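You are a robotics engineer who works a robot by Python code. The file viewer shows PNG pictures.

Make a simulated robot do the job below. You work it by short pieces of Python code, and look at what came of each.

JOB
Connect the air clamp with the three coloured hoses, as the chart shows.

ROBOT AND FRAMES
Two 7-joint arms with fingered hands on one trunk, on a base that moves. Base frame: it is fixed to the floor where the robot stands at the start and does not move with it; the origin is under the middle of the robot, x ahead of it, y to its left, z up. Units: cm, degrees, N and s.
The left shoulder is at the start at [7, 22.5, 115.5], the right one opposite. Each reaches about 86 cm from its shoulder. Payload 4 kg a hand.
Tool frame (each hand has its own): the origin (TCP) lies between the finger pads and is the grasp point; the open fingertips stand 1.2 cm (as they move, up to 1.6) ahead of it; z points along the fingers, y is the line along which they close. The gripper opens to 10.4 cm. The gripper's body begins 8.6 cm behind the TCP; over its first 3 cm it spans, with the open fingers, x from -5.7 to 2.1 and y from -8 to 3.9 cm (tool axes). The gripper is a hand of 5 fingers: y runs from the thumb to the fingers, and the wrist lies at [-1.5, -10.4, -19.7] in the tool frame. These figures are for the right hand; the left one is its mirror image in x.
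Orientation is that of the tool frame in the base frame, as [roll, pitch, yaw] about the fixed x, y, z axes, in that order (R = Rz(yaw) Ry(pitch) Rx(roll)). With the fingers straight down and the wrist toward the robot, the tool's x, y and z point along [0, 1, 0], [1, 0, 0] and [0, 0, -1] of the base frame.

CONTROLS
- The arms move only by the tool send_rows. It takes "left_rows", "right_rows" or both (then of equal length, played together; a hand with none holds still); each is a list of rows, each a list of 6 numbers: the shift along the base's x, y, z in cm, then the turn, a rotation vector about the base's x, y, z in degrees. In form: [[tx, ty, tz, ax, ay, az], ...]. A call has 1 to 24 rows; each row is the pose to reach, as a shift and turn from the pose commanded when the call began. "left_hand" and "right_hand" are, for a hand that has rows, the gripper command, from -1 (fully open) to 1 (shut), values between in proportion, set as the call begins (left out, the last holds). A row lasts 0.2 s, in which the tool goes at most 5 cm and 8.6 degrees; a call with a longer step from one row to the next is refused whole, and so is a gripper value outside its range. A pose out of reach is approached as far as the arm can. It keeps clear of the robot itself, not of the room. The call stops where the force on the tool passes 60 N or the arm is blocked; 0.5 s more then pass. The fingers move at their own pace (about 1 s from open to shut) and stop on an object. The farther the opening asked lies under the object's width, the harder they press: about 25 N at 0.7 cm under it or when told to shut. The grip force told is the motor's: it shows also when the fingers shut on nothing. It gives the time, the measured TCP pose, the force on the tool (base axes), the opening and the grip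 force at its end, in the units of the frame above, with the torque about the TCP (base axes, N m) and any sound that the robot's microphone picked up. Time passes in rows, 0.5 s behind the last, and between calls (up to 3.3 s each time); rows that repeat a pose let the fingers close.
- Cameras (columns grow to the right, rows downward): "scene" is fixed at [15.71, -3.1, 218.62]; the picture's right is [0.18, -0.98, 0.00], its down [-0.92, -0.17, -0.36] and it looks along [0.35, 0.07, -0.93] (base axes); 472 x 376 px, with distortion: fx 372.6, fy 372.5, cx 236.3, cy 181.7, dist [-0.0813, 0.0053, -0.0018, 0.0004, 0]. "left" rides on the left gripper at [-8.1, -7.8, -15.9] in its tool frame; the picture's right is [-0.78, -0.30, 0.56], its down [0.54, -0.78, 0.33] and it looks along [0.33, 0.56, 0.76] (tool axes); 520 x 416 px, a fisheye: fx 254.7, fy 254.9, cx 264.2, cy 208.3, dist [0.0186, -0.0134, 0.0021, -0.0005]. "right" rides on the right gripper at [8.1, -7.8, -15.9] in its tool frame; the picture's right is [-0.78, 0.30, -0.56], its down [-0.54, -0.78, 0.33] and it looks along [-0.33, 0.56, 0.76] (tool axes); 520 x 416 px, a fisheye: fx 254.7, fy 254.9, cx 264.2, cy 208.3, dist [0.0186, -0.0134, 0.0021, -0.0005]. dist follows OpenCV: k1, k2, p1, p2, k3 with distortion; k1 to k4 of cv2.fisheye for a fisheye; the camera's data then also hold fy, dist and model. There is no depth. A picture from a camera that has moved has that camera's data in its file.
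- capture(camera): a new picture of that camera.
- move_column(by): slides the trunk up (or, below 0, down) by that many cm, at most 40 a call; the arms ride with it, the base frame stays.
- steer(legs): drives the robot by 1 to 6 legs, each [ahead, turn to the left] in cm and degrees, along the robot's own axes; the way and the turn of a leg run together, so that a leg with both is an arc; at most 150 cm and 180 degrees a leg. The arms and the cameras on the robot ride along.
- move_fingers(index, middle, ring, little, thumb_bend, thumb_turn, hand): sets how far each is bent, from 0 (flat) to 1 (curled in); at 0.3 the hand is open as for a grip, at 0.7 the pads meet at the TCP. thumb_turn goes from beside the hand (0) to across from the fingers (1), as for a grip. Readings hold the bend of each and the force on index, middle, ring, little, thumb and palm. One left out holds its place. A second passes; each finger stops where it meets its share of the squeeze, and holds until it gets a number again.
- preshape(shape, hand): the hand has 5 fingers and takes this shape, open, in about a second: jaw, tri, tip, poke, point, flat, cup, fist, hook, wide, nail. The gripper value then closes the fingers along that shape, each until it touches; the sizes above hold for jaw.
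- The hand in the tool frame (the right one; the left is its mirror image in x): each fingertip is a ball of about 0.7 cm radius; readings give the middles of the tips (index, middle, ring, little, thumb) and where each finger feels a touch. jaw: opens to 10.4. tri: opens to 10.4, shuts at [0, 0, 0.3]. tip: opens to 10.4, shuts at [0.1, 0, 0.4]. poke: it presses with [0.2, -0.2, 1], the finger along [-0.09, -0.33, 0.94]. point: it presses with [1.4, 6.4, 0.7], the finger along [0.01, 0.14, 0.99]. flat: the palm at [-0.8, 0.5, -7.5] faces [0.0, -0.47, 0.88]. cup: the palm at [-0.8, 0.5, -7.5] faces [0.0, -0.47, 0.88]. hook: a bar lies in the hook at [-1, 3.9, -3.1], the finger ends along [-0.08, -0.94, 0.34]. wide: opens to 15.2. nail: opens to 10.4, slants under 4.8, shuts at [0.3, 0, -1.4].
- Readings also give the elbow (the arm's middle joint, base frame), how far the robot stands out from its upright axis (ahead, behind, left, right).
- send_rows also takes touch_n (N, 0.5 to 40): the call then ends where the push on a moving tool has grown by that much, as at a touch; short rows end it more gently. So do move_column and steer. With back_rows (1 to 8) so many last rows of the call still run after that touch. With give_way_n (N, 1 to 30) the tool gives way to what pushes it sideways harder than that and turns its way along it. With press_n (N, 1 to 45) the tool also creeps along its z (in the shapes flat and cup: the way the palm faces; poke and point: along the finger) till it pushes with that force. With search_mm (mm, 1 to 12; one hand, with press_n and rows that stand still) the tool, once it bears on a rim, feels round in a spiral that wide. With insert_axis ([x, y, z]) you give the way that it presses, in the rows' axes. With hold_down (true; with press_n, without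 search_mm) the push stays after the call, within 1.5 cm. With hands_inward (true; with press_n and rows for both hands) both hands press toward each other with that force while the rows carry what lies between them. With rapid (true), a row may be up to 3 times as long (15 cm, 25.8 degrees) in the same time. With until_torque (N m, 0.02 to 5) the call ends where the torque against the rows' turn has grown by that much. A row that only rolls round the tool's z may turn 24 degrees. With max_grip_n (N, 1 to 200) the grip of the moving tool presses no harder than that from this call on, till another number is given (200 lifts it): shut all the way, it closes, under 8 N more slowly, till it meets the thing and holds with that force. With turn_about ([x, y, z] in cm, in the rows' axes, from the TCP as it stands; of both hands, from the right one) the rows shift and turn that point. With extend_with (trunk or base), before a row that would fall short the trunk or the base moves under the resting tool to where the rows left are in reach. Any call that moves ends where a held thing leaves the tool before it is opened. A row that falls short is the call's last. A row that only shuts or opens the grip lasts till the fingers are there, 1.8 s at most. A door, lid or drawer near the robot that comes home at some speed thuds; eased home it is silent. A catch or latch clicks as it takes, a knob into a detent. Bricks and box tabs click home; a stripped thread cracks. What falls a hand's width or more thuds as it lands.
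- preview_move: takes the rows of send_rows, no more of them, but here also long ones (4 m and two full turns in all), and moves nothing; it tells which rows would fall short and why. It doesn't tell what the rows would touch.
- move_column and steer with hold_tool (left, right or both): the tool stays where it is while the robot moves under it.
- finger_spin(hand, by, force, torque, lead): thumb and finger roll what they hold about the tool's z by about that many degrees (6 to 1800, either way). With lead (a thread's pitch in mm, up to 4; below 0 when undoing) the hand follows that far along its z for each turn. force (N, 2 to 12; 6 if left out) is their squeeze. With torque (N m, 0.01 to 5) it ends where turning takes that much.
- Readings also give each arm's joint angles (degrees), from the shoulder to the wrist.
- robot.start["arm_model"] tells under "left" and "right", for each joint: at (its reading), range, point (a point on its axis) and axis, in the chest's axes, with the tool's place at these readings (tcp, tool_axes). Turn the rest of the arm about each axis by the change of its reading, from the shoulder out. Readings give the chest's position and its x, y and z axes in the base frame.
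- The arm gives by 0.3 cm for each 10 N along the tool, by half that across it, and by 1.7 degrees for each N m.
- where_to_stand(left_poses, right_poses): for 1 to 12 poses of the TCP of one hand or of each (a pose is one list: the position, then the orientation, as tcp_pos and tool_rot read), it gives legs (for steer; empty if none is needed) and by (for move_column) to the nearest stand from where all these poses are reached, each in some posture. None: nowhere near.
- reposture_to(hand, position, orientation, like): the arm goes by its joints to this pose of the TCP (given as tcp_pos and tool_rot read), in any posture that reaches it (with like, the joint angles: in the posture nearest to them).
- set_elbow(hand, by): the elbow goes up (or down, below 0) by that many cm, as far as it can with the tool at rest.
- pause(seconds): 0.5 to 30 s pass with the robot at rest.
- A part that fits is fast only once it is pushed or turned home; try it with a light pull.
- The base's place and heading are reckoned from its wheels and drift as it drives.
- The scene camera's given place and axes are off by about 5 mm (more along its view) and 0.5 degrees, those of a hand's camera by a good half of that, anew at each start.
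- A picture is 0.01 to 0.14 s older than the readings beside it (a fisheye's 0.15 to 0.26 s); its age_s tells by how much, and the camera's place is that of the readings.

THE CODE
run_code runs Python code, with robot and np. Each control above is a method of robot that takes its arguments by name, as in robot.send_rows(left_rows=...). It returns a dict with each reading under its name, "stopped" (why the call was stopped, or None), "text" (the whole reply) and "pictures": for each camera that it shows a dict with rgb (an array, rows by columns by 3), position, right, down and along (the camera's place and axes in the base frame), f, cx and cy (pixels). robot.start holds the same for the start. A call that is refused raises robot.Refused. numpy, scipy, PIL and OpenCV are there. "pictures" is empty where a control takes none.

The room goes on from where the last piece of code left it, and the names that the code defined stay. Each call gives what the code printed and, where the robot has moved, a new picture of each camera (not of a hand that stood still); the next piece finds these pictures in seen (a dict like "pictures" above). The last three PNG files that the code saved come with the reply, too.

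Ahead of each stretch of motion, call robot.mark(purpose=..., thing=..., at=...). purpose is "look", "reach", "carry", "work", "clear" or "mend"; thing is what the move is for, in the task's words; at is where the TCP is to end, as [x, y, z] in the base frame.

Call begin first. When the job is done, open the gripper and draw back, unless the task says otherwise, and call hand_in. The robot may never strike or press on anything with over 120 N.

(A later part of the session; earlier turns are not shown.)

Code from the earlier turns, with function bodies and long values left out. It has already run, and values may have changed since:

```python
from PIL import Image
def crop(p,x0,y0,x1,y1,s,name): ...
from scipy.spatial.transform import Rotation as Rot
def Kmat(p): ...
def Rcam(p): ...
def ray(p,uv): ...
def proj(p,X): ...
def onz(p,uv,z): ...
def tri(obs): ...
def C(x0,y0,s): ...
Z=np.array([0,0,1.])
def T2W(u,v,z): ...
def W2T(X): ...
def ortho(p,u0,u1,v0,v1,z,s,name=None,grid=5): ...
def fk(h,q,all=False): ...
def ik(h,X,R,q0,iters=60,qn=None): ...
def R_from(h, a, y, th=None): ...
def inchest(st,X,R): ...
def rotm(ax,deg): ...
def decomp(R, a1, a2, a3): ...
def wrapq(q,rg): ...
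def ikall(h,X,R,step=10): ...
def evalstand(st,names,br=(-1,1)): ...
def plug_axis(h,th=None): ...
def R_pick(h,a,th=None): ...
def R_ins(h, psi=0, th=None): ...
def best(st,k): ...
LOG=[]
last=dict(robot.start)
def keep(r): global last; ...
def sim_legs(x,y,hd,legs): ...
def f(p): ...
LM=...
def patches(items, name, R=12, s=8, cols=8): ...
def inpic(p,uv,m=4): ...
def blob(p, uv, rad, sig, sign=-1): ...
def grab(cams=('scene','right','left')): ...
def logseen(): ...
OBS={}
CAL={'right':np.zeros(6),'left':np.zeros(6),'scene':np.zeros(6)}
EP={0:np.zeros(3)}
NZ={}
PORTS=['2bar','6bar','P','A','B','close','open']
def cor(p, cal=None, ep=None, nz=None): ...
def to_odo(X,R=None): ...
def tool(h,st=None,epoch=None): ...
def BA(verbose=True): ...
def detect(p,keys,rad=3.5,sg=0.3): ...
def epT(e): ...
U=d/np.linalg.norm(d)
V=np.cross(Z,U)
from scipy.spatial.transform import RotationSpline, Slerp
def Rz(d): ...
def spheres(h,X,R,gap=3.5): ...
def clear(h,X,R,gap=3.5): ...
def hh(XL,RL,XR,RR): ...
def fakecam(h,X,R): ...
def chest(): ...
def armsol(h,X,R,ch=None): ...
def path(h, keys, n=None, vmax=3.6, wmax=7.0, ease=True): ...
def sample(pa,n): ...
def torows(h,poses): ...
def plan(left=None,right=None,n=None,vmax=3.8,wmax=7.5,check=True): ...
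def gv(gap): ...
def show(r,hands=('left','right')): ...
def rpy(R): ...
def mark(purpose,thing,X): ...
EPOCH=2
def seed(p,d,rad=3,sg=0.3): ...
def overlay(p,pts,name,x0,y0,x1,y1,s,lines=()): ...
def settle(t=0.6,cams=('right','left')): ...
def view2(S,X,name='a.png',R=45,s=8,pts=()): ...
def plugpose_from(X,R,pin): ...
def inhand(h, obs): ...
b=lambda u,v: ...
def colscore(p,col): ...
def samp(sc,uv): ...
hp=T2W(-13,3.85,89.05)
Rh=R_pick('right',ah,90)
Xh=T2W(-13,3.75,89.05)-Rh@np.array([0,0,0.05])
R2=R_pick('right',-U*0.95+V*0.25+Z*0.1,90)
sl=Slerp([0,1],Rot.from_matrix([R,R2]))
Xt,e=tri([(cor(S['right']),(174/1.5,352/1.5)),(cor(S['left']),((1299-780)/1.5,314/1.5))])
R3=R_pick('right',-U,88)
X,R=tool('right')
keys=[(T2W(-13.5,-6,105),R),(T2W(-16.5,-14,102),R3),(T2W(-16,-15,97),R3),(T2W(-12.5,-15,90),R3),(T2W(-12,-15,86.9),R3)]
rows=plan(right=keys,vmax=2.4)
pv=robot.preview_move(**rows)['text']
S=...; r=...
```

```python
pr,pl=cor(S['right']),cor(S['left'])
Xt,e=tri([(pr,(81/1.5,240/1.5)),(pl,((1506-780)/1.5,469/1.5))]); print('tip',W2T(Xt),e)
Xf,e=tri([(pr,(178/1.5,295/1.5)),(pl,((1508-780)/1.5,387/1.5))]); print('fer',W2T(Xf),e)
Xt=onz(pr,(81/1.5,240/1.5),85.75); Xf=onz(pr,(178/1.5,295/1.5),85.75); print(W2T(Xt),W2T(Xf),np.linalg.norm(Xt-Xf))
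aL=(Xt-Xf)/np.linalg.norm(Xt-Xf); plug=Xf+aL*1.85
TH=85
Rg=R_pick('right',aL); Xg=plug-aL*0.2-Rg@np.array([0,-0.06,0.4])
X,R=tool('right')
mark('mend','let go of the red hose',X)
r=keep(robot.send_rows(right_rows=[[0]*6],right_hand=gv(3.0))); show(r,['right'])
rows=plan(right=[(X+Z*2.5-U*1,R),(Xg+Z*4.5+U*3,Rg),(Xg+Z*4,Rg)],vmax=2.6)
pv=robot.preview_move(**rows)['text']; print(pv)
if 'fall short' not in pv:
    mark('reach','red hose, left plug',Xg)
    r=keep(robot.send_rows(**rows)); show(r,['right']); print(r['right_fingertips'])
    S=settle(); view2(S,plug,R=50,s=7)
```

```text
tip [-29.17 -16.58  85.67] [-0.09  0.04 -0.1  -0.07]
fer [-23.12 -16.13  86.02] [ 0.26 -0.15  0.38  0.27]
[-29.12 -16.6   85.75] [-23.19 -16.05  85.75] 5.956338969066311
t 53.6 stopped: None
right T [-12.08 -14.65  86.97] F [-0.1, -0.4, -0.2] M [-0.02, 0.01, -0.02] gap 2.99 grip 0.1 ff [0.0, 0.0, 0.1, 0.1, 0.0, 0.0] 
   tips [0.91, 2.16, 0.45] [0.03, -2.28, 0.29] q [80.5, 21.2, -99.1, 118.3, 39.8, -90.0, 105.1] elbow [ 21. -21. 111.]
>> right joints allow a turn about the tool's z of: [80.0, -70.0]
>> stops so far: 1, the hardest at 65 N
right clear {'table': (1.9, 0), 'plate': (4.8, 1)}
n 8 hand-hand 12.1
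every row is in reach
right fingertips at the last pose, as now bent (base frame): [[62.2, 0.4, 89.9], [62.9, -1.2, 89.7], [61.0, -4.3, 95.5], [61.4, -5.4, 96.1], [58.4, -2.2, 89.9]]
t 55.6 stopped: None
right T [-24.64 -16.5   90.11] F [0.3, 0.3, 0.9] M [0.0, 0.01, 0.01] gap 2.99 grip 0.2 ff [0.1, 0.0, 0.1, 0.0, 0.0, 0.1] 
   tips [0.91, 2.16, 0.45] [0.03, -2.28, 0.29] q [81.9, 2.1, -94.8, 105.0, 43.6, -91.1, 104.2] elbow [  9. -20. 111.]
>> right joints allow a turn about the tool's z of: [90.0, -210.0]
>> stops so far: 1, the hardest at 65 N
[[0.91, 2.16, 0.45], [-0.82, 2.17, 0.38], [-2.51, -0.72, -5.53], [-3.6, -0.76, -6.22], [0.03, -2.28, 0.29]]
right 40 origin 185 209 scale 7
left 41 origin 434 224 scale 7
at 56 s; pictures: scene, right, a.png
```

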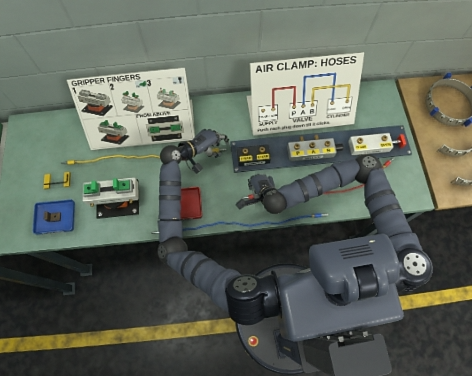

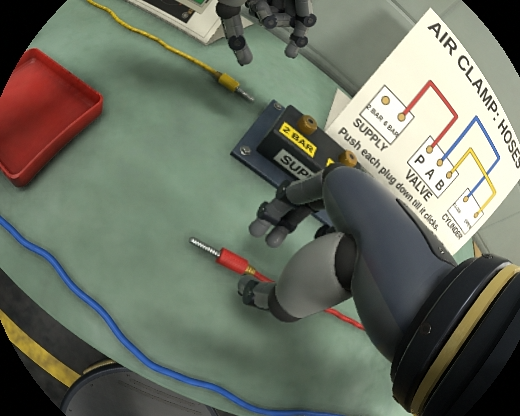

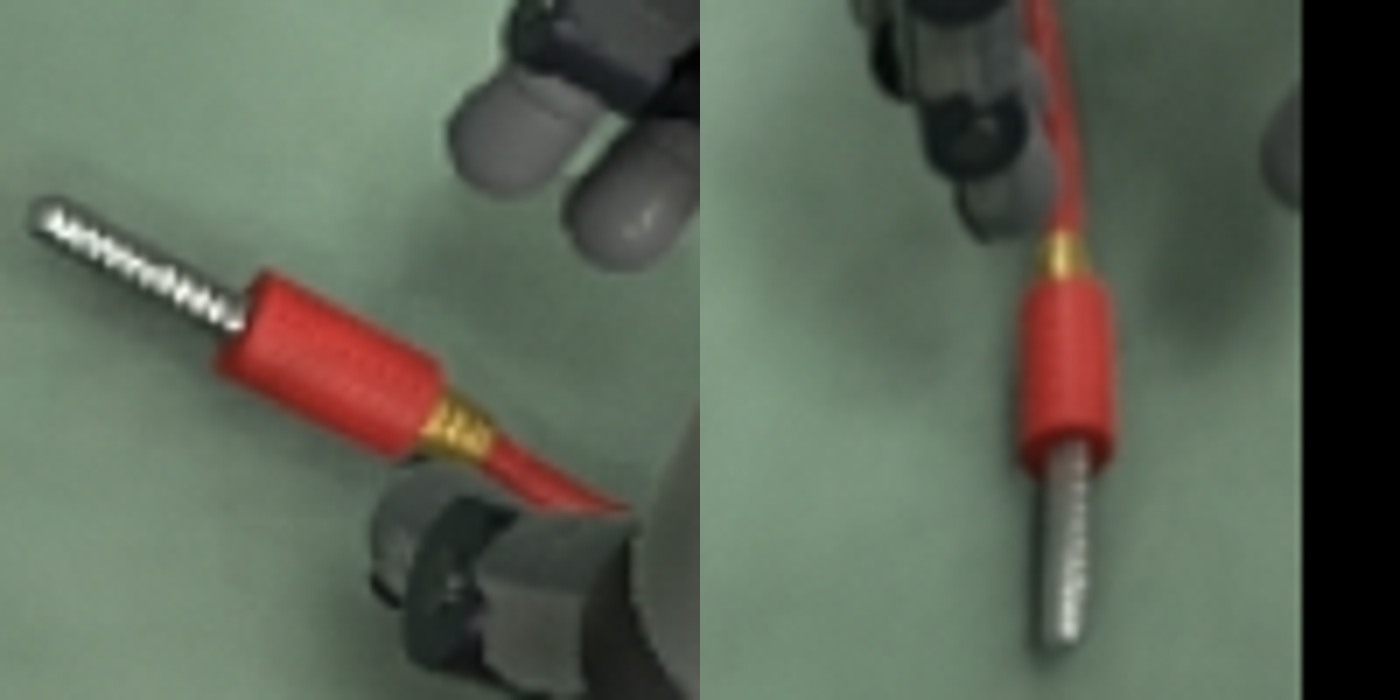

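```python
DIM=dict(L=2.6,r=0.7,n=3.0,rn=0.3,f=1.0,rf=0.42)
def basis(a):
    e1=np.cross(a,[0.3,0.5,0.81]); e1/=np.linalg.norm(e1); return e1,np.cross(a,e1)
def sil(q,c,a,s0,s1,r,n=8):
    # the two side lines of a cylinder's outline
    w=q['position']-c; d=w-a*(a@w); D=np.linalg.norm(d); d/=D; e=np.cross(a,d); k=r/D
    return [np.array([c+a*s+r*(d*k+sg*e*np.sqrt(1-k*k)) for s in np.linspace(s0,s1,n)]) for sg in (1,-1)]
def circ(c,a,r,n=33):
    e1,e2=basis(a); t=np.linspace(0,2*np.pi,n); return c+r*(np.cos(t)[:,None]*e1+np.sin(t)[:,None]*e2)
def wire(q,c,a):
    D=DIM; h=D['L']/2
    return sil(q,c,a,-h,h,D['r'])+[circ(c+a*h,a,D['r']),circ(c-a*h,a,D['r'])]+sil(q,c,a,h,h+D['n']-0.15,D['rn'])+[circ(c+a*(h+D['n']),a,0.17)]+sil(q,c,a,-h-D['f'],-h,D['rf'])
def viewplug(S,c,a,name='a.png',R=50,s=7,pts=(),extra=(),ctr=None,raw=False):
    ims=[];raws=[]
    for h in S:
        q=cor(S[h]); uv=proj(q,c+a*1.2 if ctr is None else ctr); x0,y0=int(uv[0])-R,int(uv[1])-R; print(h,S[h]['id'],'origin',x0,y0,'scale',s)
        ims.append(overlay(S[h],pts,None,x0,y0,x0+2*R,y0+2*R,s,wire(q,c,a)+list(extra))); raws.append(overlay(S[h],(),None,x0,y0,x0+2*R,y0+2*R,s))
    Image.fromarray(np.vstack([np.hstack(raws),np.hstack(ims)]) if raw else np.hstack(ims)).save(name)
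pr,pl=cor(S['right']),cor(S['left'])
a=C(185,209,7); b=lambda u,v:C(434,224,7)(u-700,v)
for n,(ur,ul) in {'tip':(a(30,211),b(1065,640)),'front':(a(238,321),b(1067,455)),'fer':(a(458,424),b(1061,255))}.items():
    X,e=tri([(pr,ur),(pl,ul)]); print(n,W2T(X),e,W2T(onz(pr,ur,85.75)))
fr=onz(pr,a(238.5,320.5),85.75); re=onz(pr,a(416.5,411),85.75); tp=onz(pr,a(30,211),85.75)
print('body',np.linalg.norm(fr-re),'nipple',np.linalg.norm(tp-fr),'dia',np.linalg.norm(onz(pr,a(264,270),85.75)-onz(pr,a(213,371),85.75)))
plug=(fr+re)/2; aL=(tp-re)/np.linalg.norm(tp-re); print(W2T(plug),aL@U,aL@V)
DIM['L']=2.4
viewplug(S,plug,aL)
```

```text
tip [-29.49 -16.9   85.67] [ 1.29 -0.22  0.76  1.23] [-29.58 -17.02  85.75]
front [-26.53 -16.57  85.54] [ 0.72 -0.15  0.42  0.71] [-26.62 -16.71  85.75]
fer [-23.31 -16.21  85.79] [ 1.14 -0.26  0.66  1.17] [-23.39 -16.28  85.75]
body 2.655600055506152 nipple 2.9770772536723435 dia 1.5440942606610457
[-25.3  -16.57  85.75] -0.9946517320525974 -0.10328568112167424
right 40 origin 169 205 scale 7
left 41 origin 438 237 scale 7
at 56 s; pictures: a.png
```

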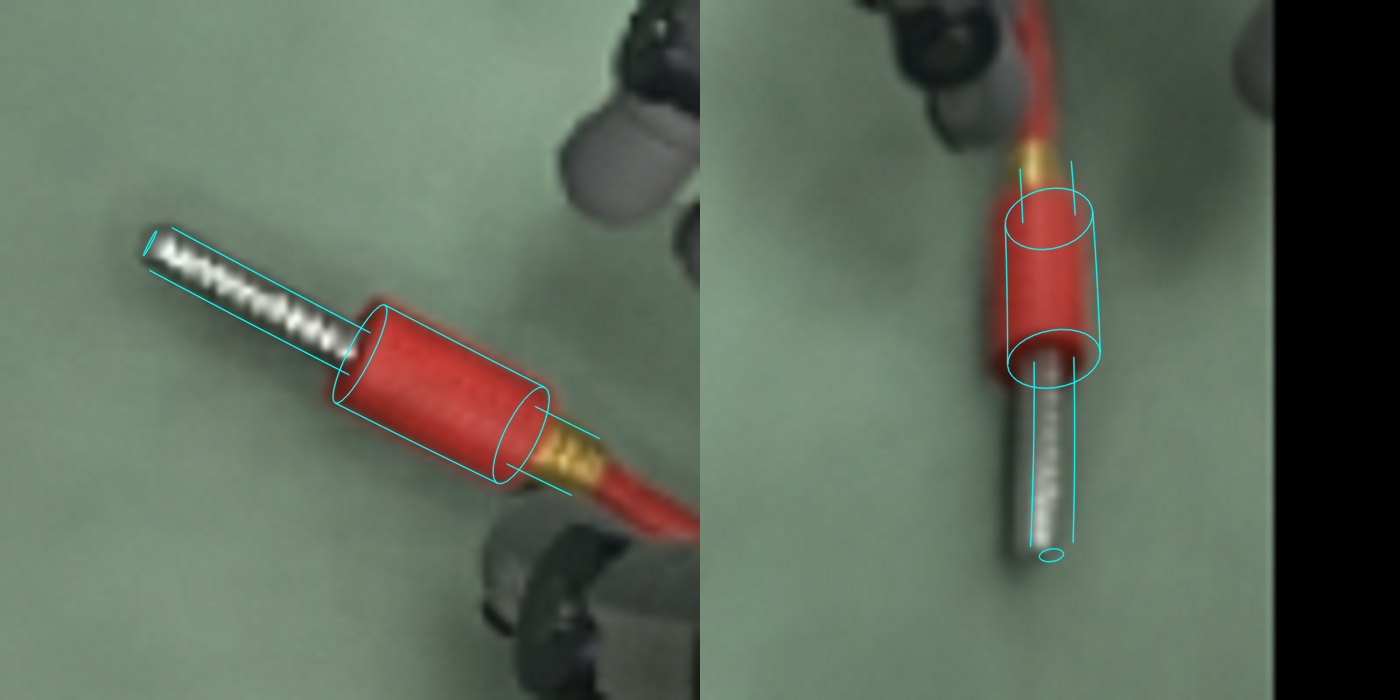

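```python
DIM.update(L=2.6,r=0.75)
def screw(p,uv):
    q=cor(p); im=np.asarray(p['rgb']).astype(np.float32)
    pxcm=p['f']/np.linalg.norm(LM['sFL']-q['position']); return None
for h in ('right','left'):
    rel=[];rv=[]
    for p in LOG:
        if p['cam']==h:
            Rt=Rot.from_euler('xyz',p['st'][h+'_tool_rot'],degrees=True).as_matrix()
            rel.append(Rt.T@(p['position']-p['st'][h+'_tcp_pos'])); rv.append(Rt.T@Rcam(p))
    rel=np.array(rel); Rm=Rot.from_matrix(rv).mean(); dv=(Rm.inv()*Rot.from_matrix(rv)).as_rotvec(degrees=True)
    print(h,rel.mean(0),rel.std(0),dv.std(0))
print([(p['id'],p['cam'][0],p['st']['time_s']) for p in LOG[15:]])
items=[]
for i,keys in {21:['2bar'],22:['2bar','6bar','P'],28:['2bar','6bar'],35:['2bar'],37:['2bar','6bar'],38:['2bar','6bar','P'],40:['2bar'],41:['2bar','6bar','P','A']}.items():
    if LOG[i]['cam']!='scene': items+=detect(LOG[i],keys,4)
for (i,k),(m,sg) in OBS.items():
    if i in (17,30,32): items.append((LOG[i],m,'%d %s'%(i,k),[m,proj(cor(LOG[i]),LM[k])]))
patches(items,'a.png',R=12,s=7,cols=8)
```

```text
right [  8.1   -7.87 -15.94] [0.06 0.09 0.09] [0.08 0.18 0.13]
left [ -8.16  -7.86 -15.96] [0.02 0.07 0.03] [0.04 0.05 0.07]
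[(15, 'r', 19.6), (16, 'l', 19.6), (17, 'r', 24.3), (18, 'l', 24.3), (19, 'r', 26.5), (20, 'l', 26.5), (21, 'r', 29.4), (22, 'l', 29.4), (23, 's', 32.7), (24, 'r', 32.7), (25, 'l', 32.7), (26, 's', 34.5), (27, 'r', 34.5), (28, 'l', 34.5), (29, 's', 40.1), (30, 'r', 40.1), (31, 'l', 40.1), (32, 'r', 44.3), (33, 'l', 44.3), (34, 's', 47.4), (35, 'r', 47.4), (36, 'l', 47.4), (37, 's', 52.3), (38, 'r', 52.3), (39, 'l', 52.3), (40, 'r', 56.2), (41, 'l', 56.2)]
at 56 s; pictures: a.png
```

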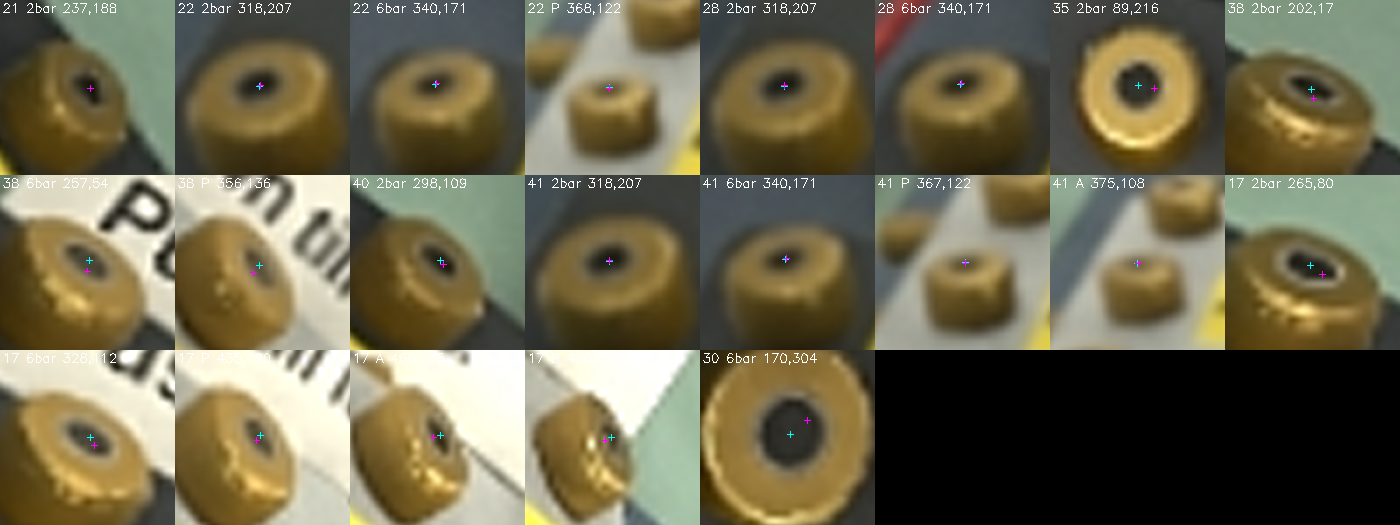

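```python
OBS.pop((17,'B'))
def dot(p,uv,rad):
    im=np.asarray(p['rgb']).astype(np.float32); q=cor(p)
    sc=(im[...,0]-im[...,2])/(im.sum(2)+20)-1.2*np.abs((im[...,0]-im[...,1])/(im.sum(2)+20)-0.07)
    return sc
def find_dot(p,uv,pxcm,rad=3):
    im=np.asarray(p['rgb']).astype(np.float32); t=im.sum(2)+20
    sc=np.exp(-(((im[...,0]-im[...,2])/t-0.19)/0.09)**2-(((im[...,0]-im[...,1])/t-0.065)/0.05)**2)
    m=np.array(uv,float); r0=0.55*pxcm
    yy,xx=np.mgrid[:sc.shape[0],:sc.shape[1]]
    for it in range(8):
        w=sc*np.clip(r0*1.25+1-np.hypot(xx-m[0],yy-m[1]),0,1); s=w.sum()
        if s<1e-3: return None,0
        m=np.array([(w*xx).sum(),(w*yy).sum()])/s
    return (m if np.linalg.norm(m-uv)<rad+1 else None),s/(np.pi*r0*r0)
CH=['c1','c2','c3','c4','c5','c6','c7']
s38=[(326,22),(352,41),(388,80),(403,96),(416,112),(440,143),(455,164)]; s4=[(94,76),(109,80),(143,103),(159,113),(174,124),(207,150),(235,170)]
s5=[(370,155),(388,144),(420,121),(434,113),(447,104),(476,86),(493,74)]
for k,u1,u2,u3 in zip(CH,s38,s4,s5):
    X,e=tri([(cor(LOG[38]),u1),(cor(LOG[4]),u2),(cor(LOG[5]),u3)]); LM[k]=X; print(k,W2T(X),e)
def detect_chart(p,keys=('c1','c2','c3','c4','c6'),rad=3.5):
    items=[]; q=cor(p)
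    for k in keys:
        uv=proj(q,LM[k])
        if not inpic(p,uv,7): continue
        m,v=find_dot(p,uv,p['f']/np.linalg.norm(LM[k]-q['position']),rad)
        if m is None or v<0.35: continue
        OBS[p['id'],k]=(m,0.45); items.append((p,m,'%d %s'%(p['id'],k),[m,uv]))
    return items
items=detect(LOG[30],['2bar'],8)+detect(LOG[32],['2bar','6bar'],9)
for i in (1,2,4,5,15,16,17,27,30,32,35,38,40,41): items+=detect_chart(LOG[i])
patches(items,'a.png',R=11,s=5,cols=12)
```

```text
c1 [-17.44  13.77  95.15] [ 0.01  0.97  2.54 -3.91  1.4   3.51]
c2 [-13.37  13.89  95.72] [-0.26 -1.19  1.74  0.06  1.09  1.4 ]
c3 [-5.23 15.12 95.01] [-0.43 -0.62  1.05 -0.65  1.23  0.98]
c4 [-1.58 15.33 95.  ] [-0.71 -0.47 -0.1  -0.18  1.19 -0.49]
c5 [ 2.08 15.53 94.93] [-0.81 -0.81  0.1  -0.07  1.48 -0.29]
c6 [10.11 15.52 95.06] [ 0.03 -0.03  0.46 -0.35  0.16  0.63]
c7 [16.56 15.96 95.02] [-0.55  0.01  0.04 -0.6   0.93 -0.16]
at 56 s; pictures: a.png
```

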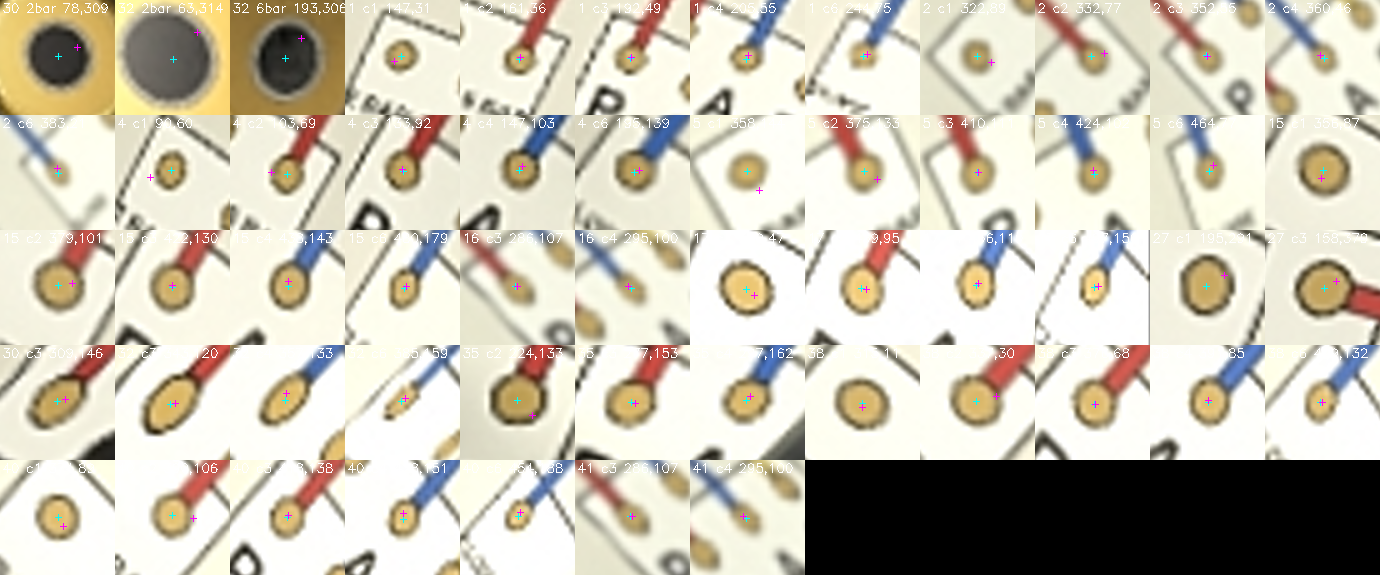

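```python
import time
from scipy.sparse import lil_matrix
def BA(verbose=1):
    lms=sorted({k for _,k in OBS}); ids=sorted({i for i,_ in OBS}); eps=sorted({LOG[i]['epoch'] for i in ids if LOG[i]['cam']!='scene'}-{0})
    hid=[i for i in ids if LOG[i]['cam']!='scene']; by={i:[k for (j,k) in OBS if j==i] for i in ids}
    sl={}; n=0
    for k in lms: sl['l',k]=slice(n,n+3); n+=3
    for c_ in ('right','left','scene'): sl['c',c_]=slice(n,n+6); n+=6
    for e in eps: sl['e',e]=slice(n,n+3); n+=3
    for i in hid: sl['n',i]=slice(n,n+6); n+=6
    x=np.zeros(n)
    for (t,k),s in sl.items(): x[s]={'l':LM,'c':CAL,'e':EP,'n':NZ}[t].get(k,0)
    blocks=[]
    for i in ids:
        p=LOG[i]; uv=np.array([OBS[i,k][0] for k in by[i]]); sg=np.array([OBS[i,k][1] for k in by[i]])[:,None]
        deps=[('l',k) for k in by[i]]+[('c',p['cam'])]+[d for d in (('e',p['epoch']),('n',i)) if d in sl and p['cam']!='scene']
        def f(x,i=i,p=p,uv=uv,sg=sg):
            q=cor(p,{p['cam']:x[sl['c',p['cam']]]},{p['epoch']:x[sl['e',p['epoch']]]} if ('e',p['epoch']) in sl else {},{i:x[sl['n',i]]} if ('n',i) in sl else {})
            return ((proj(q,np.array([x[sl['l',k]] for k in by[i]]))-uv)/sg).ravel()
        blocks.append((f,deps,True))
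    for c_ in ('right','left'): blocks.append((lambda x,c_=c_:x[sl['c',c_]]/[.25,.25,.25,.3,.3,.3],[('c',c_)],False))
    blocks.append((lambda x:x[sl['c','scene']]/[.5,.5,1,.5,.5,.5],[('c','scene')],False))
    for e in eps: blocks.append((lambda x,e=e:x[sl['e',e]]/3.0,[('e',e)],False))
    for i in hid: blocks.append((lambda x,i=i:x[sl['n',i]]/[.05,.05,.05,.1,.1,.1],[('n',i)],False))
    def fp(x):
        pz=np.array([x[sl['l',k]] for k in PORTS]); d=pz[-1]-pz[0]; nn=np.cross(Z,d); nn/=np.linalg.norm(nn)
        return np.concatenate([(pz[:,2]-pz[:,2].mean())/0.02,(pz-pz.mean(0))@nn/0.02])
    blocks.append((fp,[('l',k) for k in PORTS],False))
    scr=[k for k in lms if k in('sFL','sBL','sFR','sBR')]
    def fs(x): sz=np.array([x[sl['l',k]][2] for k in scr]); return (sz-sz.mean())/0.04
    blocks.append((fs,[('l',k) for k in scr],False))
    for it in range(6):
        H=np.zeros((n,n)); g=np.zeros(n)
        for f,deps,rob in blocks:
            r0=f(x); idx=np.concatenate([np.arange(n)[sl[d]] for d in deps]); J=np.zeros((len(r0),len(idx)))
            for j,k in enumerate(idx):
                x[k]+=1e-4; J[:,j]=(f(x)-r0)/1e-4; x[k]-=1e-4
            w=1/np.sqrt(1+(r0/2)**2) if rob and it>0 else np.ones(len(r0))
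            H[np.ix_(idx,idx)]+=J.T@(J*w[:,None]); g[idx]+=J.T@(r0*w)
        dx=-np.linalg.solve(H+1e-6*np.eye(n),g); x+=dx
        if np.abs(dx).max()<0.004 and it>0: break
    for (t,k),s in sl.items(): {'l':LM,'c':CAL,'e':EP,'n':NZ}[t][k]=x[s].copy()
    if verbose>1:
        for k in lms: print(k,W2T(LM[k]),end='; ')
        print(); print('cal',CAL)
    if verbose:
        print('ep',EP.get(EPOCH))
        for i in (ids if verbose>1 else ids[-3:]):
            e=np.array([proj(cor(LOG[i]),LM[k])-OBS[i,k][0] for k in by[i]])
            print(i,LOG[i]['cam'],len(e),'rms %.2f max %.2f'%(np.sqrt((e**2).mean()),np.abs(e).max()),by[i][int(np.abs(e).max(1).argmax())],NZ.get(i,''))
t0=time.time(); BA(1)
for i in (1,2,4,5,15,16,17,21,27,30,32,35,38,40,41): detect_chart(LOG[i],rad=2)
BA(2); print(time.time()-t0)
pr,pl=cor(S['right']),cor(S['left'])
for n,(ur,ul) in {'tip':(a(30,211),b(1065,640)),'front':(a(238,321),b(1067,455)),'fer':(a(458,424),b(1061,255))}.items():
    X,e=tri([(pr,ur),(pl,ul)]); print(n,W2T(X),e,W2T(onz(pr,ur,85.75)))
```

```text
ep [ 0.43 -0.49 -0.72]
38 right 8 rms 0.13 max 0.27 6bar [-0.04  0.02 -0.01 -0.   -0.05 -0.01]
40 right 6 rms 0.12 max 0.27 c6 [ 0.03  0.    0.01  0.01  0.02 -0.03]
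41 left 6 rms 0.16 max 0.41 c3 [-0.   -0.    0.   -0.01  0.   -0.  ]
2bar [-25.85   0.18  91.32]; 6bar [-19.39   0.23  91.32]; A [ 0.07  0.33 91.33]; B [ 6.05  0.36 91.33]; P [-5.93  0.3  91.34]; c1 [-17.4   14.85  94.96]; c2 [-13.45  14.96  94.96]; c3 [-5.24 15.19 94.97]; c4 [-1.61 15.25 94.93]; c6 [ 9.91 15.54 94.93]; close [19.    0.43 91.33]; open [28.95  0.48 91.33]; sBL [-29.64   6.26  86.09]; sBR [39.62  6.32 86.09]; sFL [-29.59  -4.7   86.09]; sFR [39.72 -4.63 86.09]; 
cal {'right': array([ 0.15, -0.03,  0.33,  0.14, -0.1 , -0.09]), 'left': array([ 0.01, -0.18,  0.32, -0.46, -0.05, -0.14]), 'scene': array([ 0.1 ,  0.02,  0.47, -0.04,  0.14, -0.25])}
ep [ 0.44 -0.48 -0.7 ]
0 scene 9 rms 0.15 max 0.27 sFL 
1 right 13 rms 0.12 max 0.33 sFL [-0.    0.01 -0.   -0.04 -0.03  0.  ]
2 left 13 rms 0.25 max 0.81 sFL [ 0.   -0.    0.01 -0.02 -0.02 -0.01]
4 right 13 rms 0.10 max 0.36 sBL [ 0.   -0.01 -0.01  0.04 -0.02 -0.02]
5 left 12 rms 0.14 max 0.39 sBL [-0.   -0.   -0.01  0.03  0.02  0.03]
15 right 8 rms 0.10 max 0.22 sFL [-0.04 -0.02 -0.02  0.04 -0.05  0.01]
16 left 10 rms 0.22 max 0.66 sBL [-0.    0.   -0.   -0.03  0.   -0.02]
17 right 9 rms 0.15 max 0.31 c2 [0.03 0.01 0.   0.02 0.07 0.08]
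21 right 1 rms 0.07 max 0.08 2bar [-0.02  0.01 -0.   -0.03 -0.04 -0.  ]
22 left 3 rms 0.06 max 0.09 P [ 0.01 -0.01  0.01 -0.01 -0.01 -0.  ]
27 right 3 rms 0.15 max 0.32 c3 [ 0.02 -0.01  0.02  0.05  0.05 -0.01]
28 left 2 rms 0.03 max 0.05 6bar [-0.  0.  0. -0. -0. -0.]
30 right 5 rms 0.13 max 0.28 c2 [ 0.02  0.01 -0.03  0.03  0.02 -0.04]
32 right 7 rms 0.21 max 0.48 6bar [ 0.01 -0.08  0.03 -0.05 -0.    0.06]
35 right 5 rms 0.12 max 0.20 2bar [ 0.    0.04  0.01 -0.05  0.   -0.07]
38 right 8 rms 0.13 max 0.29 6bar [-0.04  0.02 -0.01  0.   -0.05  0.  ]
40 right 6 rms 0.12 max 0.27 c6 [ 0.03  0.01  0.01  0.    0.02 -0.03]
41 left 8 rms 0.16 max 0.33 c3 [-0.   -0.    0.   -0.02  0.   -0.01]
4.438492298126221
tip [-29.3  -16.81  85.9 ] [ 0.93 -0.16  0.55  0.89] [-29.35 -16.81  85.75]
front [-26.38 -16.48  85.8 ] [ 0.46 -0.09  0.27  0.46] [-26.41 -16.5   85.75]
fer [-23.22 -16.12  86.07] [ 1.   -0.23  0.58  1.04] [-23.19 -16.05  85.75]
at 56 s; pictures: none, as the robot has not moved
```

```python
d=LM['open']-LM['2bar']
ZP=85.8
fr=onz(pr,a(238.5,320.5),ZP); re=onz(pr,a(416.5,411),ZP); tp=onz(pr,a(30,211),ZP)
plug=(fr+re)/2; aL=(tp-re)/np.linalg.norm(tp-re); print(W2T(plug),np.linalg.norm(fr-re))
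Rg=R_pick('right',aL); Xg=plug-aL*0.12-Rg@np.array([0.03,-0.05,0.42])
poses=[(Xg+Z*z,Rg) for z in (3,1.8,1.0,0.55,0.3,0.1,-0.1,-0.3)]
mark('reach','red hose, left plug',Xg)
r=keep(robot.send_rows(right_rows=torows('right',poses),right_hand=gv(2.5),touch_n=3)); show(r,['right']); print(r['right_fingertips'],r.get('right_touch'))
X,R=tool('right'); print('plug in tool',R.T@(plug-X))
S=grab(('right','left')); viewplug(S,plug,aL,raw=True)
```

```text
[-25.1  -16.37  85.8 ] 2.6364172247736217
t 59.2 stopped: stopped in row 8 (right hand): the force on the tool changed by as much as was asked; the commanded pose now lies on the row's line, as far along as the tool got
right T [-24.94 -16.26  86.23] F [-0.5, 0.9, 1.3] M [0.01, -0.02, 0.0] gap 2.62 grip 0.0 ff [0.1, 1.9, 0.1, 0.0, 0.0, 0.1] 
   tips [0.95, 1.89, 0.46] [0.03, -2.08, 0.27] q [79.2, 1.5, -98.6, 101.9, 40.2, -86.6, 104.1] elbow [  9. -20. 110.]
>> right joints allow a turn about the tool's z of: [80.0, -70.0]
>> stops so far: 1, the hardest at 65 N
>> stopped in row 8 (right hand): the force on the tool changed by as much as was asked; the commanded pose now lies on the row's line, as far along as the tool got
[[0.95, 1.89, 0.46], [-0.89, 1.96, 0.35], [-2.51, -0.72, -5.53], [-3.59, -0.79, -6.04], [0.03, -2.08, 0.27]] [None, [-1.31, 1.67, 1.11], None, None, None]
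plug in tool [ 0.13 -0.09  0.44]
right 42 origin 190 200 scale 7
left 43 origin 436 238 scale 7
at 59 s; pictures: scene, right, a.png
```

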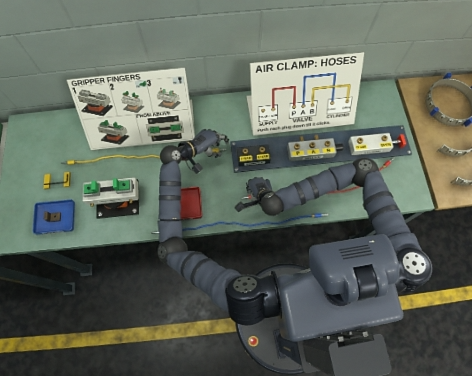

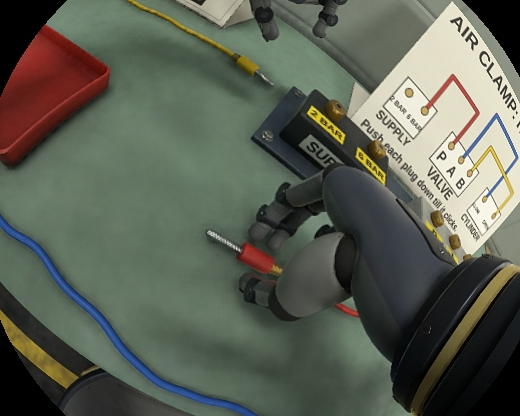

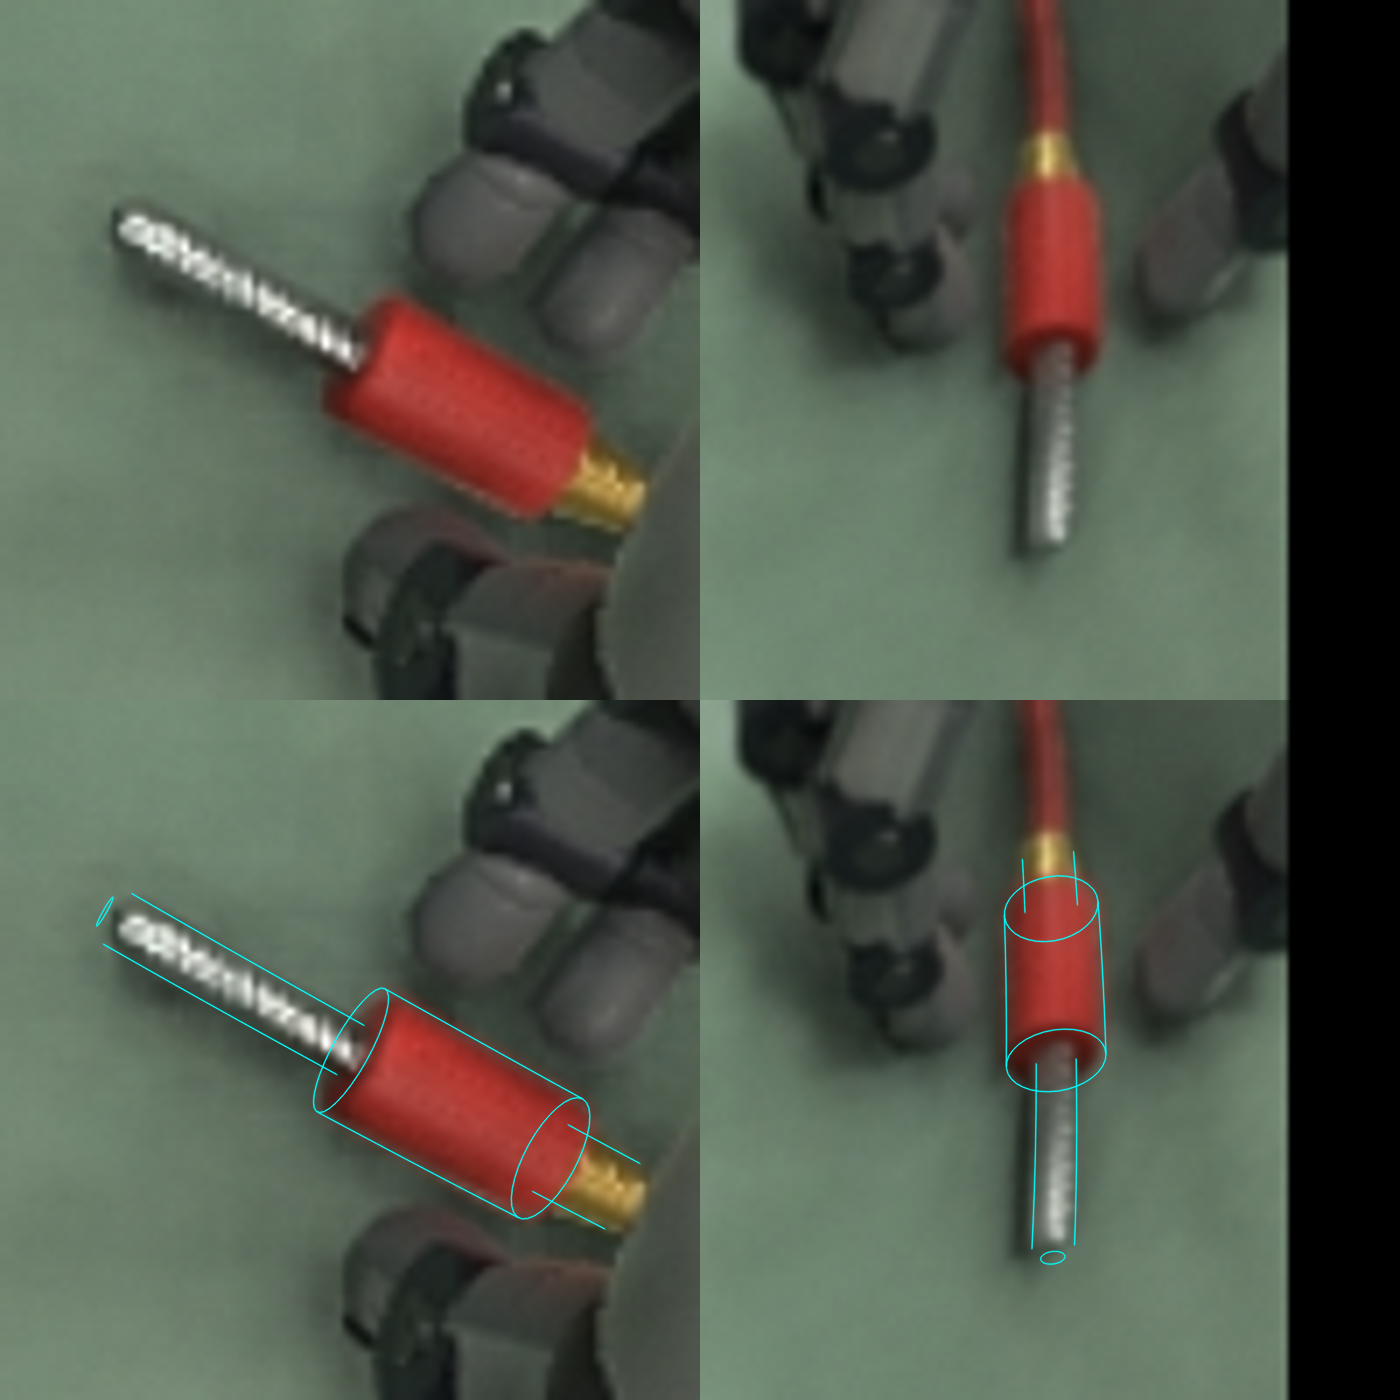

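```python
def rel(h,d=(0,0,0),rv=(0,0,0)):
    Re,te=epT(EP.get(EPOCH,np.zeros(3))); return [float(v) for v in np.concatenate([Re.T@np.array(d,float),Re.T@np.array(rv,float)])]
def fing(r,h): print('   tips',np.array(r[h+'_fingertips'])[[0,1,4]].tolist(),'touch',[t for t in (r.get(h+'_touch') or []) if t],'ff',r[h+'_finger forces'],'bend',r[h+'_bend'])
r=keep(robot.send_rows(right_rows=[rel('right',-aL*0.15)],right_hand=1,max_grip_n=6)); show(r,['right']); fing(r,'right')
r=keep(robot.send_rows(right_rows=[[0]*6],right_hand=1,max_grip_n=14)); show(r,['right']); fing(r,'right')
S=grab(('right','left')); viewplug(S,plug,aL,raw=True)
```

```text
t 59.9 stopped: None
right T [-24.72 -16.05  86.4 ] F [0.4, -0.2, 4.4] M [-0.03, -0.04, 0.04] gap 0.89 grip 1.9 ff [1.0, 4.3, 0.0, 0.0, 2.1, 0.0] 
   tips [0.9, 1.17, 0.4] [-0.01, -1.5, 0.37] q [79.3, 1.8, -98.6, 102.2, 40.2, -86.6, 104.1] elbow [  9. -20. 110.]
>> right joints allow a turn about the tool's z of: [90.0, -70.0]
>> stops so far: 1, the hardest at 65 N
   tips [[0.9, 1.17, 0.4], [-0.87, 1.17, 0.41], [-0.01, -1.5, 0.37]] touch [[0.96, 0.59, 0.48], [-1.21, 0.85, 0.97], [0.06, -0.82, 0.52]] ff [1.0, 4.3, 0.0, 0.0, 2.1, 0.0] bend [0.65, 0.66, 0.95, 0.96, 0.66, 1.0]
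t 60.6 stopped: None
right T [-24.73 -16.16  86.25] F [0.6, 1.0, 0.9] M [-0.03, -0.01, -0.01] gap 1.06 grip 13.6 ff [6.7, 6.5, 0.0, 0.1, 12.3, 0.0] 
   tips [0.85, 1.06, 0.35] [-0.02, -1.26, 0.35] q [79.2, 1.8, -98.6, 102.3, 40.2, -86.6, 104.1] elbow [  9. -20. 109.]
>> right joints allow a turn about the tool's z of: [90.0, -70.0]
>> stops so far: 1, the hardest at 65 N
   tips [[0.85, 1.06, 0.35], [-0.97, 1.22, 0.28], [-0.02, -1.26, 0.35]] touch [[0.85, 0.68, 0.36], [-0.92, 0.65, 0.48], [-0.01, -0.72, 0.41]] ff [6.7, 6.5, 0.0, 0.1, 12.3, 0.0] bend [0.67, 0.67, 0.98, 0.99, 0.66, 1.0]
right 44 origin 187 200 scale 7
left 45 origin 436 238 scale 7
at 61 s; pictures: scene, right, a.png
```

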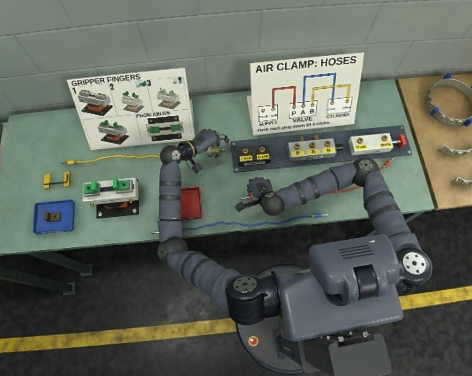

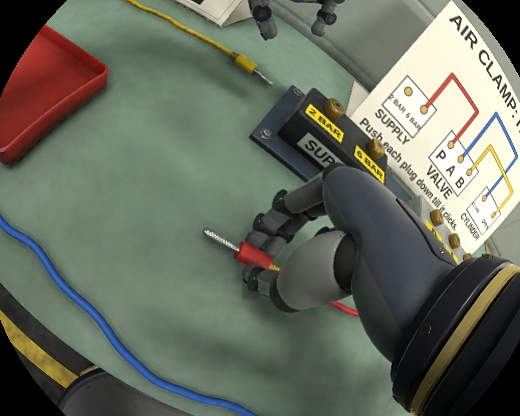

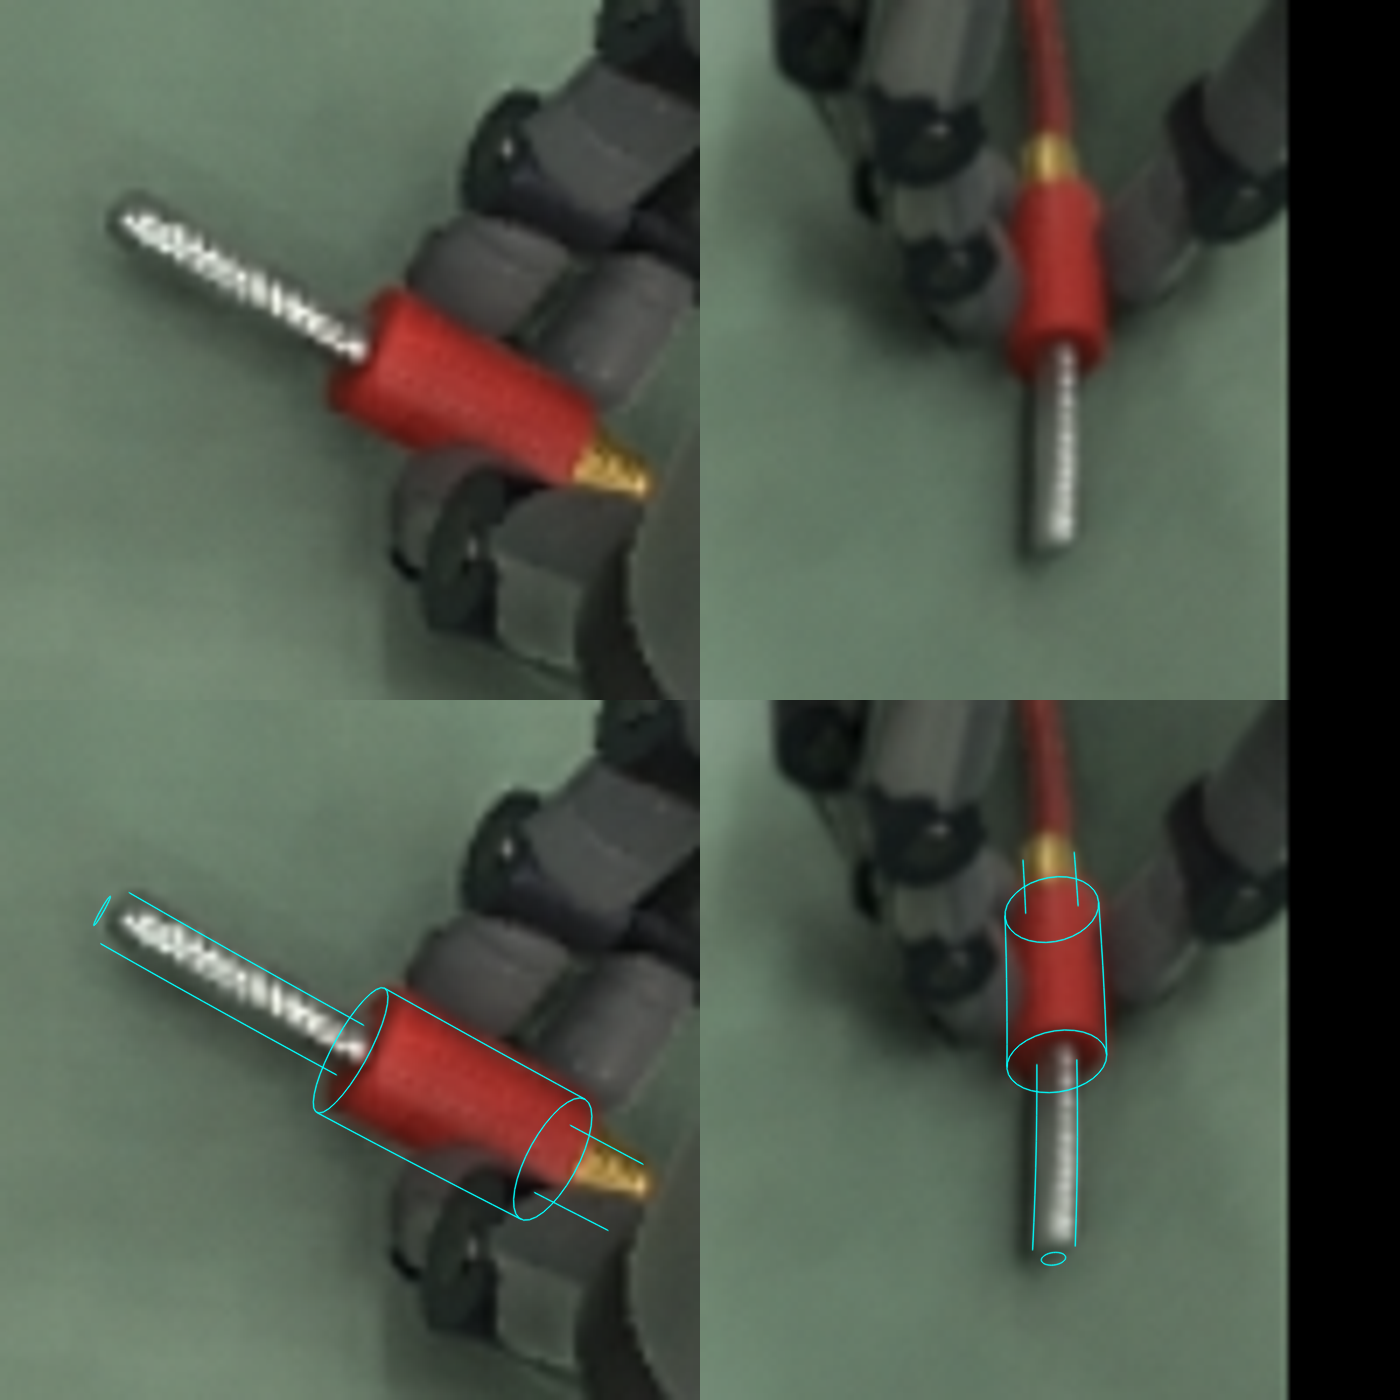

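```python
def spheres(h,X,R,gap=3.5):
    g=gap/2+0.7
    S_=np.array([[0.9,g,.35,.75],[-0.9,g,.35,.75],[0.9,3.3+gap*.25,-3,1.0],[.8,2.8,-6.5,1.5],[-1,3.3+gap*.25,-3,1.0],[-2.9,2.5,-3,1.0],[-4.7,2.2,-4,1.0],
      [0,-g,.3,.8],[0,-2.5-gap*.3,-2.0,1.0],[0,-4.0,-6,2.1],[-1.7,.3,-9,3.8],[-1.5,-3.5,-12,4.0],[-1.5,-6.5,-14.5,4.5],[-1.5,-10.4,-19.7,5.0],[8.2,-8.0,-16.2,1.9],[4.5,-8,-16.5,1.2]])
    if h=='left': S_[:,0]*=-1
    return X+S_[:,:3]@R.T,S_[:,3]
Ri=R_ins('right',0,84)
TIP=np.array([0.12,-0.05,0.42])+plug_axis('right',85)*4.3
hov=LM['6bar']+Z*1.6-Ri@TIP
X,R=tool('right'); sl=Slerp([0,1],Rot.from_matrix([R,Ri]))
keys=[(X+Z*4,R),(T2W(-23.5,-14,95.5),sl(0.3).as_matrix()),(T2W(-20.5,-8.5,97.5),Ri)]
rows=plan(right=keys,vmax=2.4,wmax=6.5)
pv=robot.preview_move(**rows)['text']; print(pv)
if 'fall short' not in pv:
    mark('carry','red hose plug to the 6 BAR port',hov)
    r=keep(robot.send_rows(**rows)); show(r,['right']); fing(r,'right')
    S=settle(0.6,('scene','right','left')); fing(last,'right'); X,R=tool('right'); a_=R@plug_axis('right',85)
    viewplug({h:S[h] for h in ('right','left')},X+R@TIP-a_*4.3,a_,raw=True)
```

```text
right clear {'table': (1.1, 1)}
n 22 hand-hand 11.9
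every row is in reach
right fingertips at the last pose, as now bent (base frame): [[69.2, -1.6, 96.6], [69.3, -1.5, 98.3], [64.0, -5.1, 100.6], [63.5, -5.3, 101.7], [69.9, -3.9, 97.4]]
t 65.7 stopped: None
right T [-20.59  -8.54  97.53] F [0.5, 0.0, 0.1] M [0.01, 0.02, -0.02] gap 1.01 grip 13.9 ff [6.6, 5.3, 0.0, 0.0, 12.4, 0.0] 
   tips [0.85, 1.06, 0.35] [-0.02, -1.26, 0.35] q [89.5, 13.0, -119.3, 118.0, -17.4, -74.3, 28.7] elbow [ 16. -20. 115.]
>> right joints allow a turn about the tool's z of: [140.0, -80.0]
>> stops so far: 1, the hardest at 65 N
   tips [[0.85, 1.06, 0.35], [-0.94, 1.08, 0.35], [-0.02, -1.26, 0.35]] touch [[0.73, 0.69, 0.46], [-0.84, 0.6, 0.41], [0.03, -0.85, 0.47]] ff [6.6, 5.3, 0.0, 0.0, 12.4, 0.0] bend [0.67, 0.67, 1.0, 1.0, 0.66, 1.0]
   tips [[0.85, 1.06, 0.35], [-0.94, 1.08, 0.35], [-0.02, -1.26, 0.35]] touch [[0.85, 0.69, 0.43], [-0.95, 0.62, 0.39], [-0.02, -0.79, 0.4]] ff [6.6, 5.4, 0.0, 0.1, 12.3, 0.0] bend [0.67, 0.67, 1.0, 1.0, 0.66, 1.0]
right 47 origin 193 200 scale 7
left 48 origin 370 101 scale 7
at 66 s; pictures: scene, right, a.png
```

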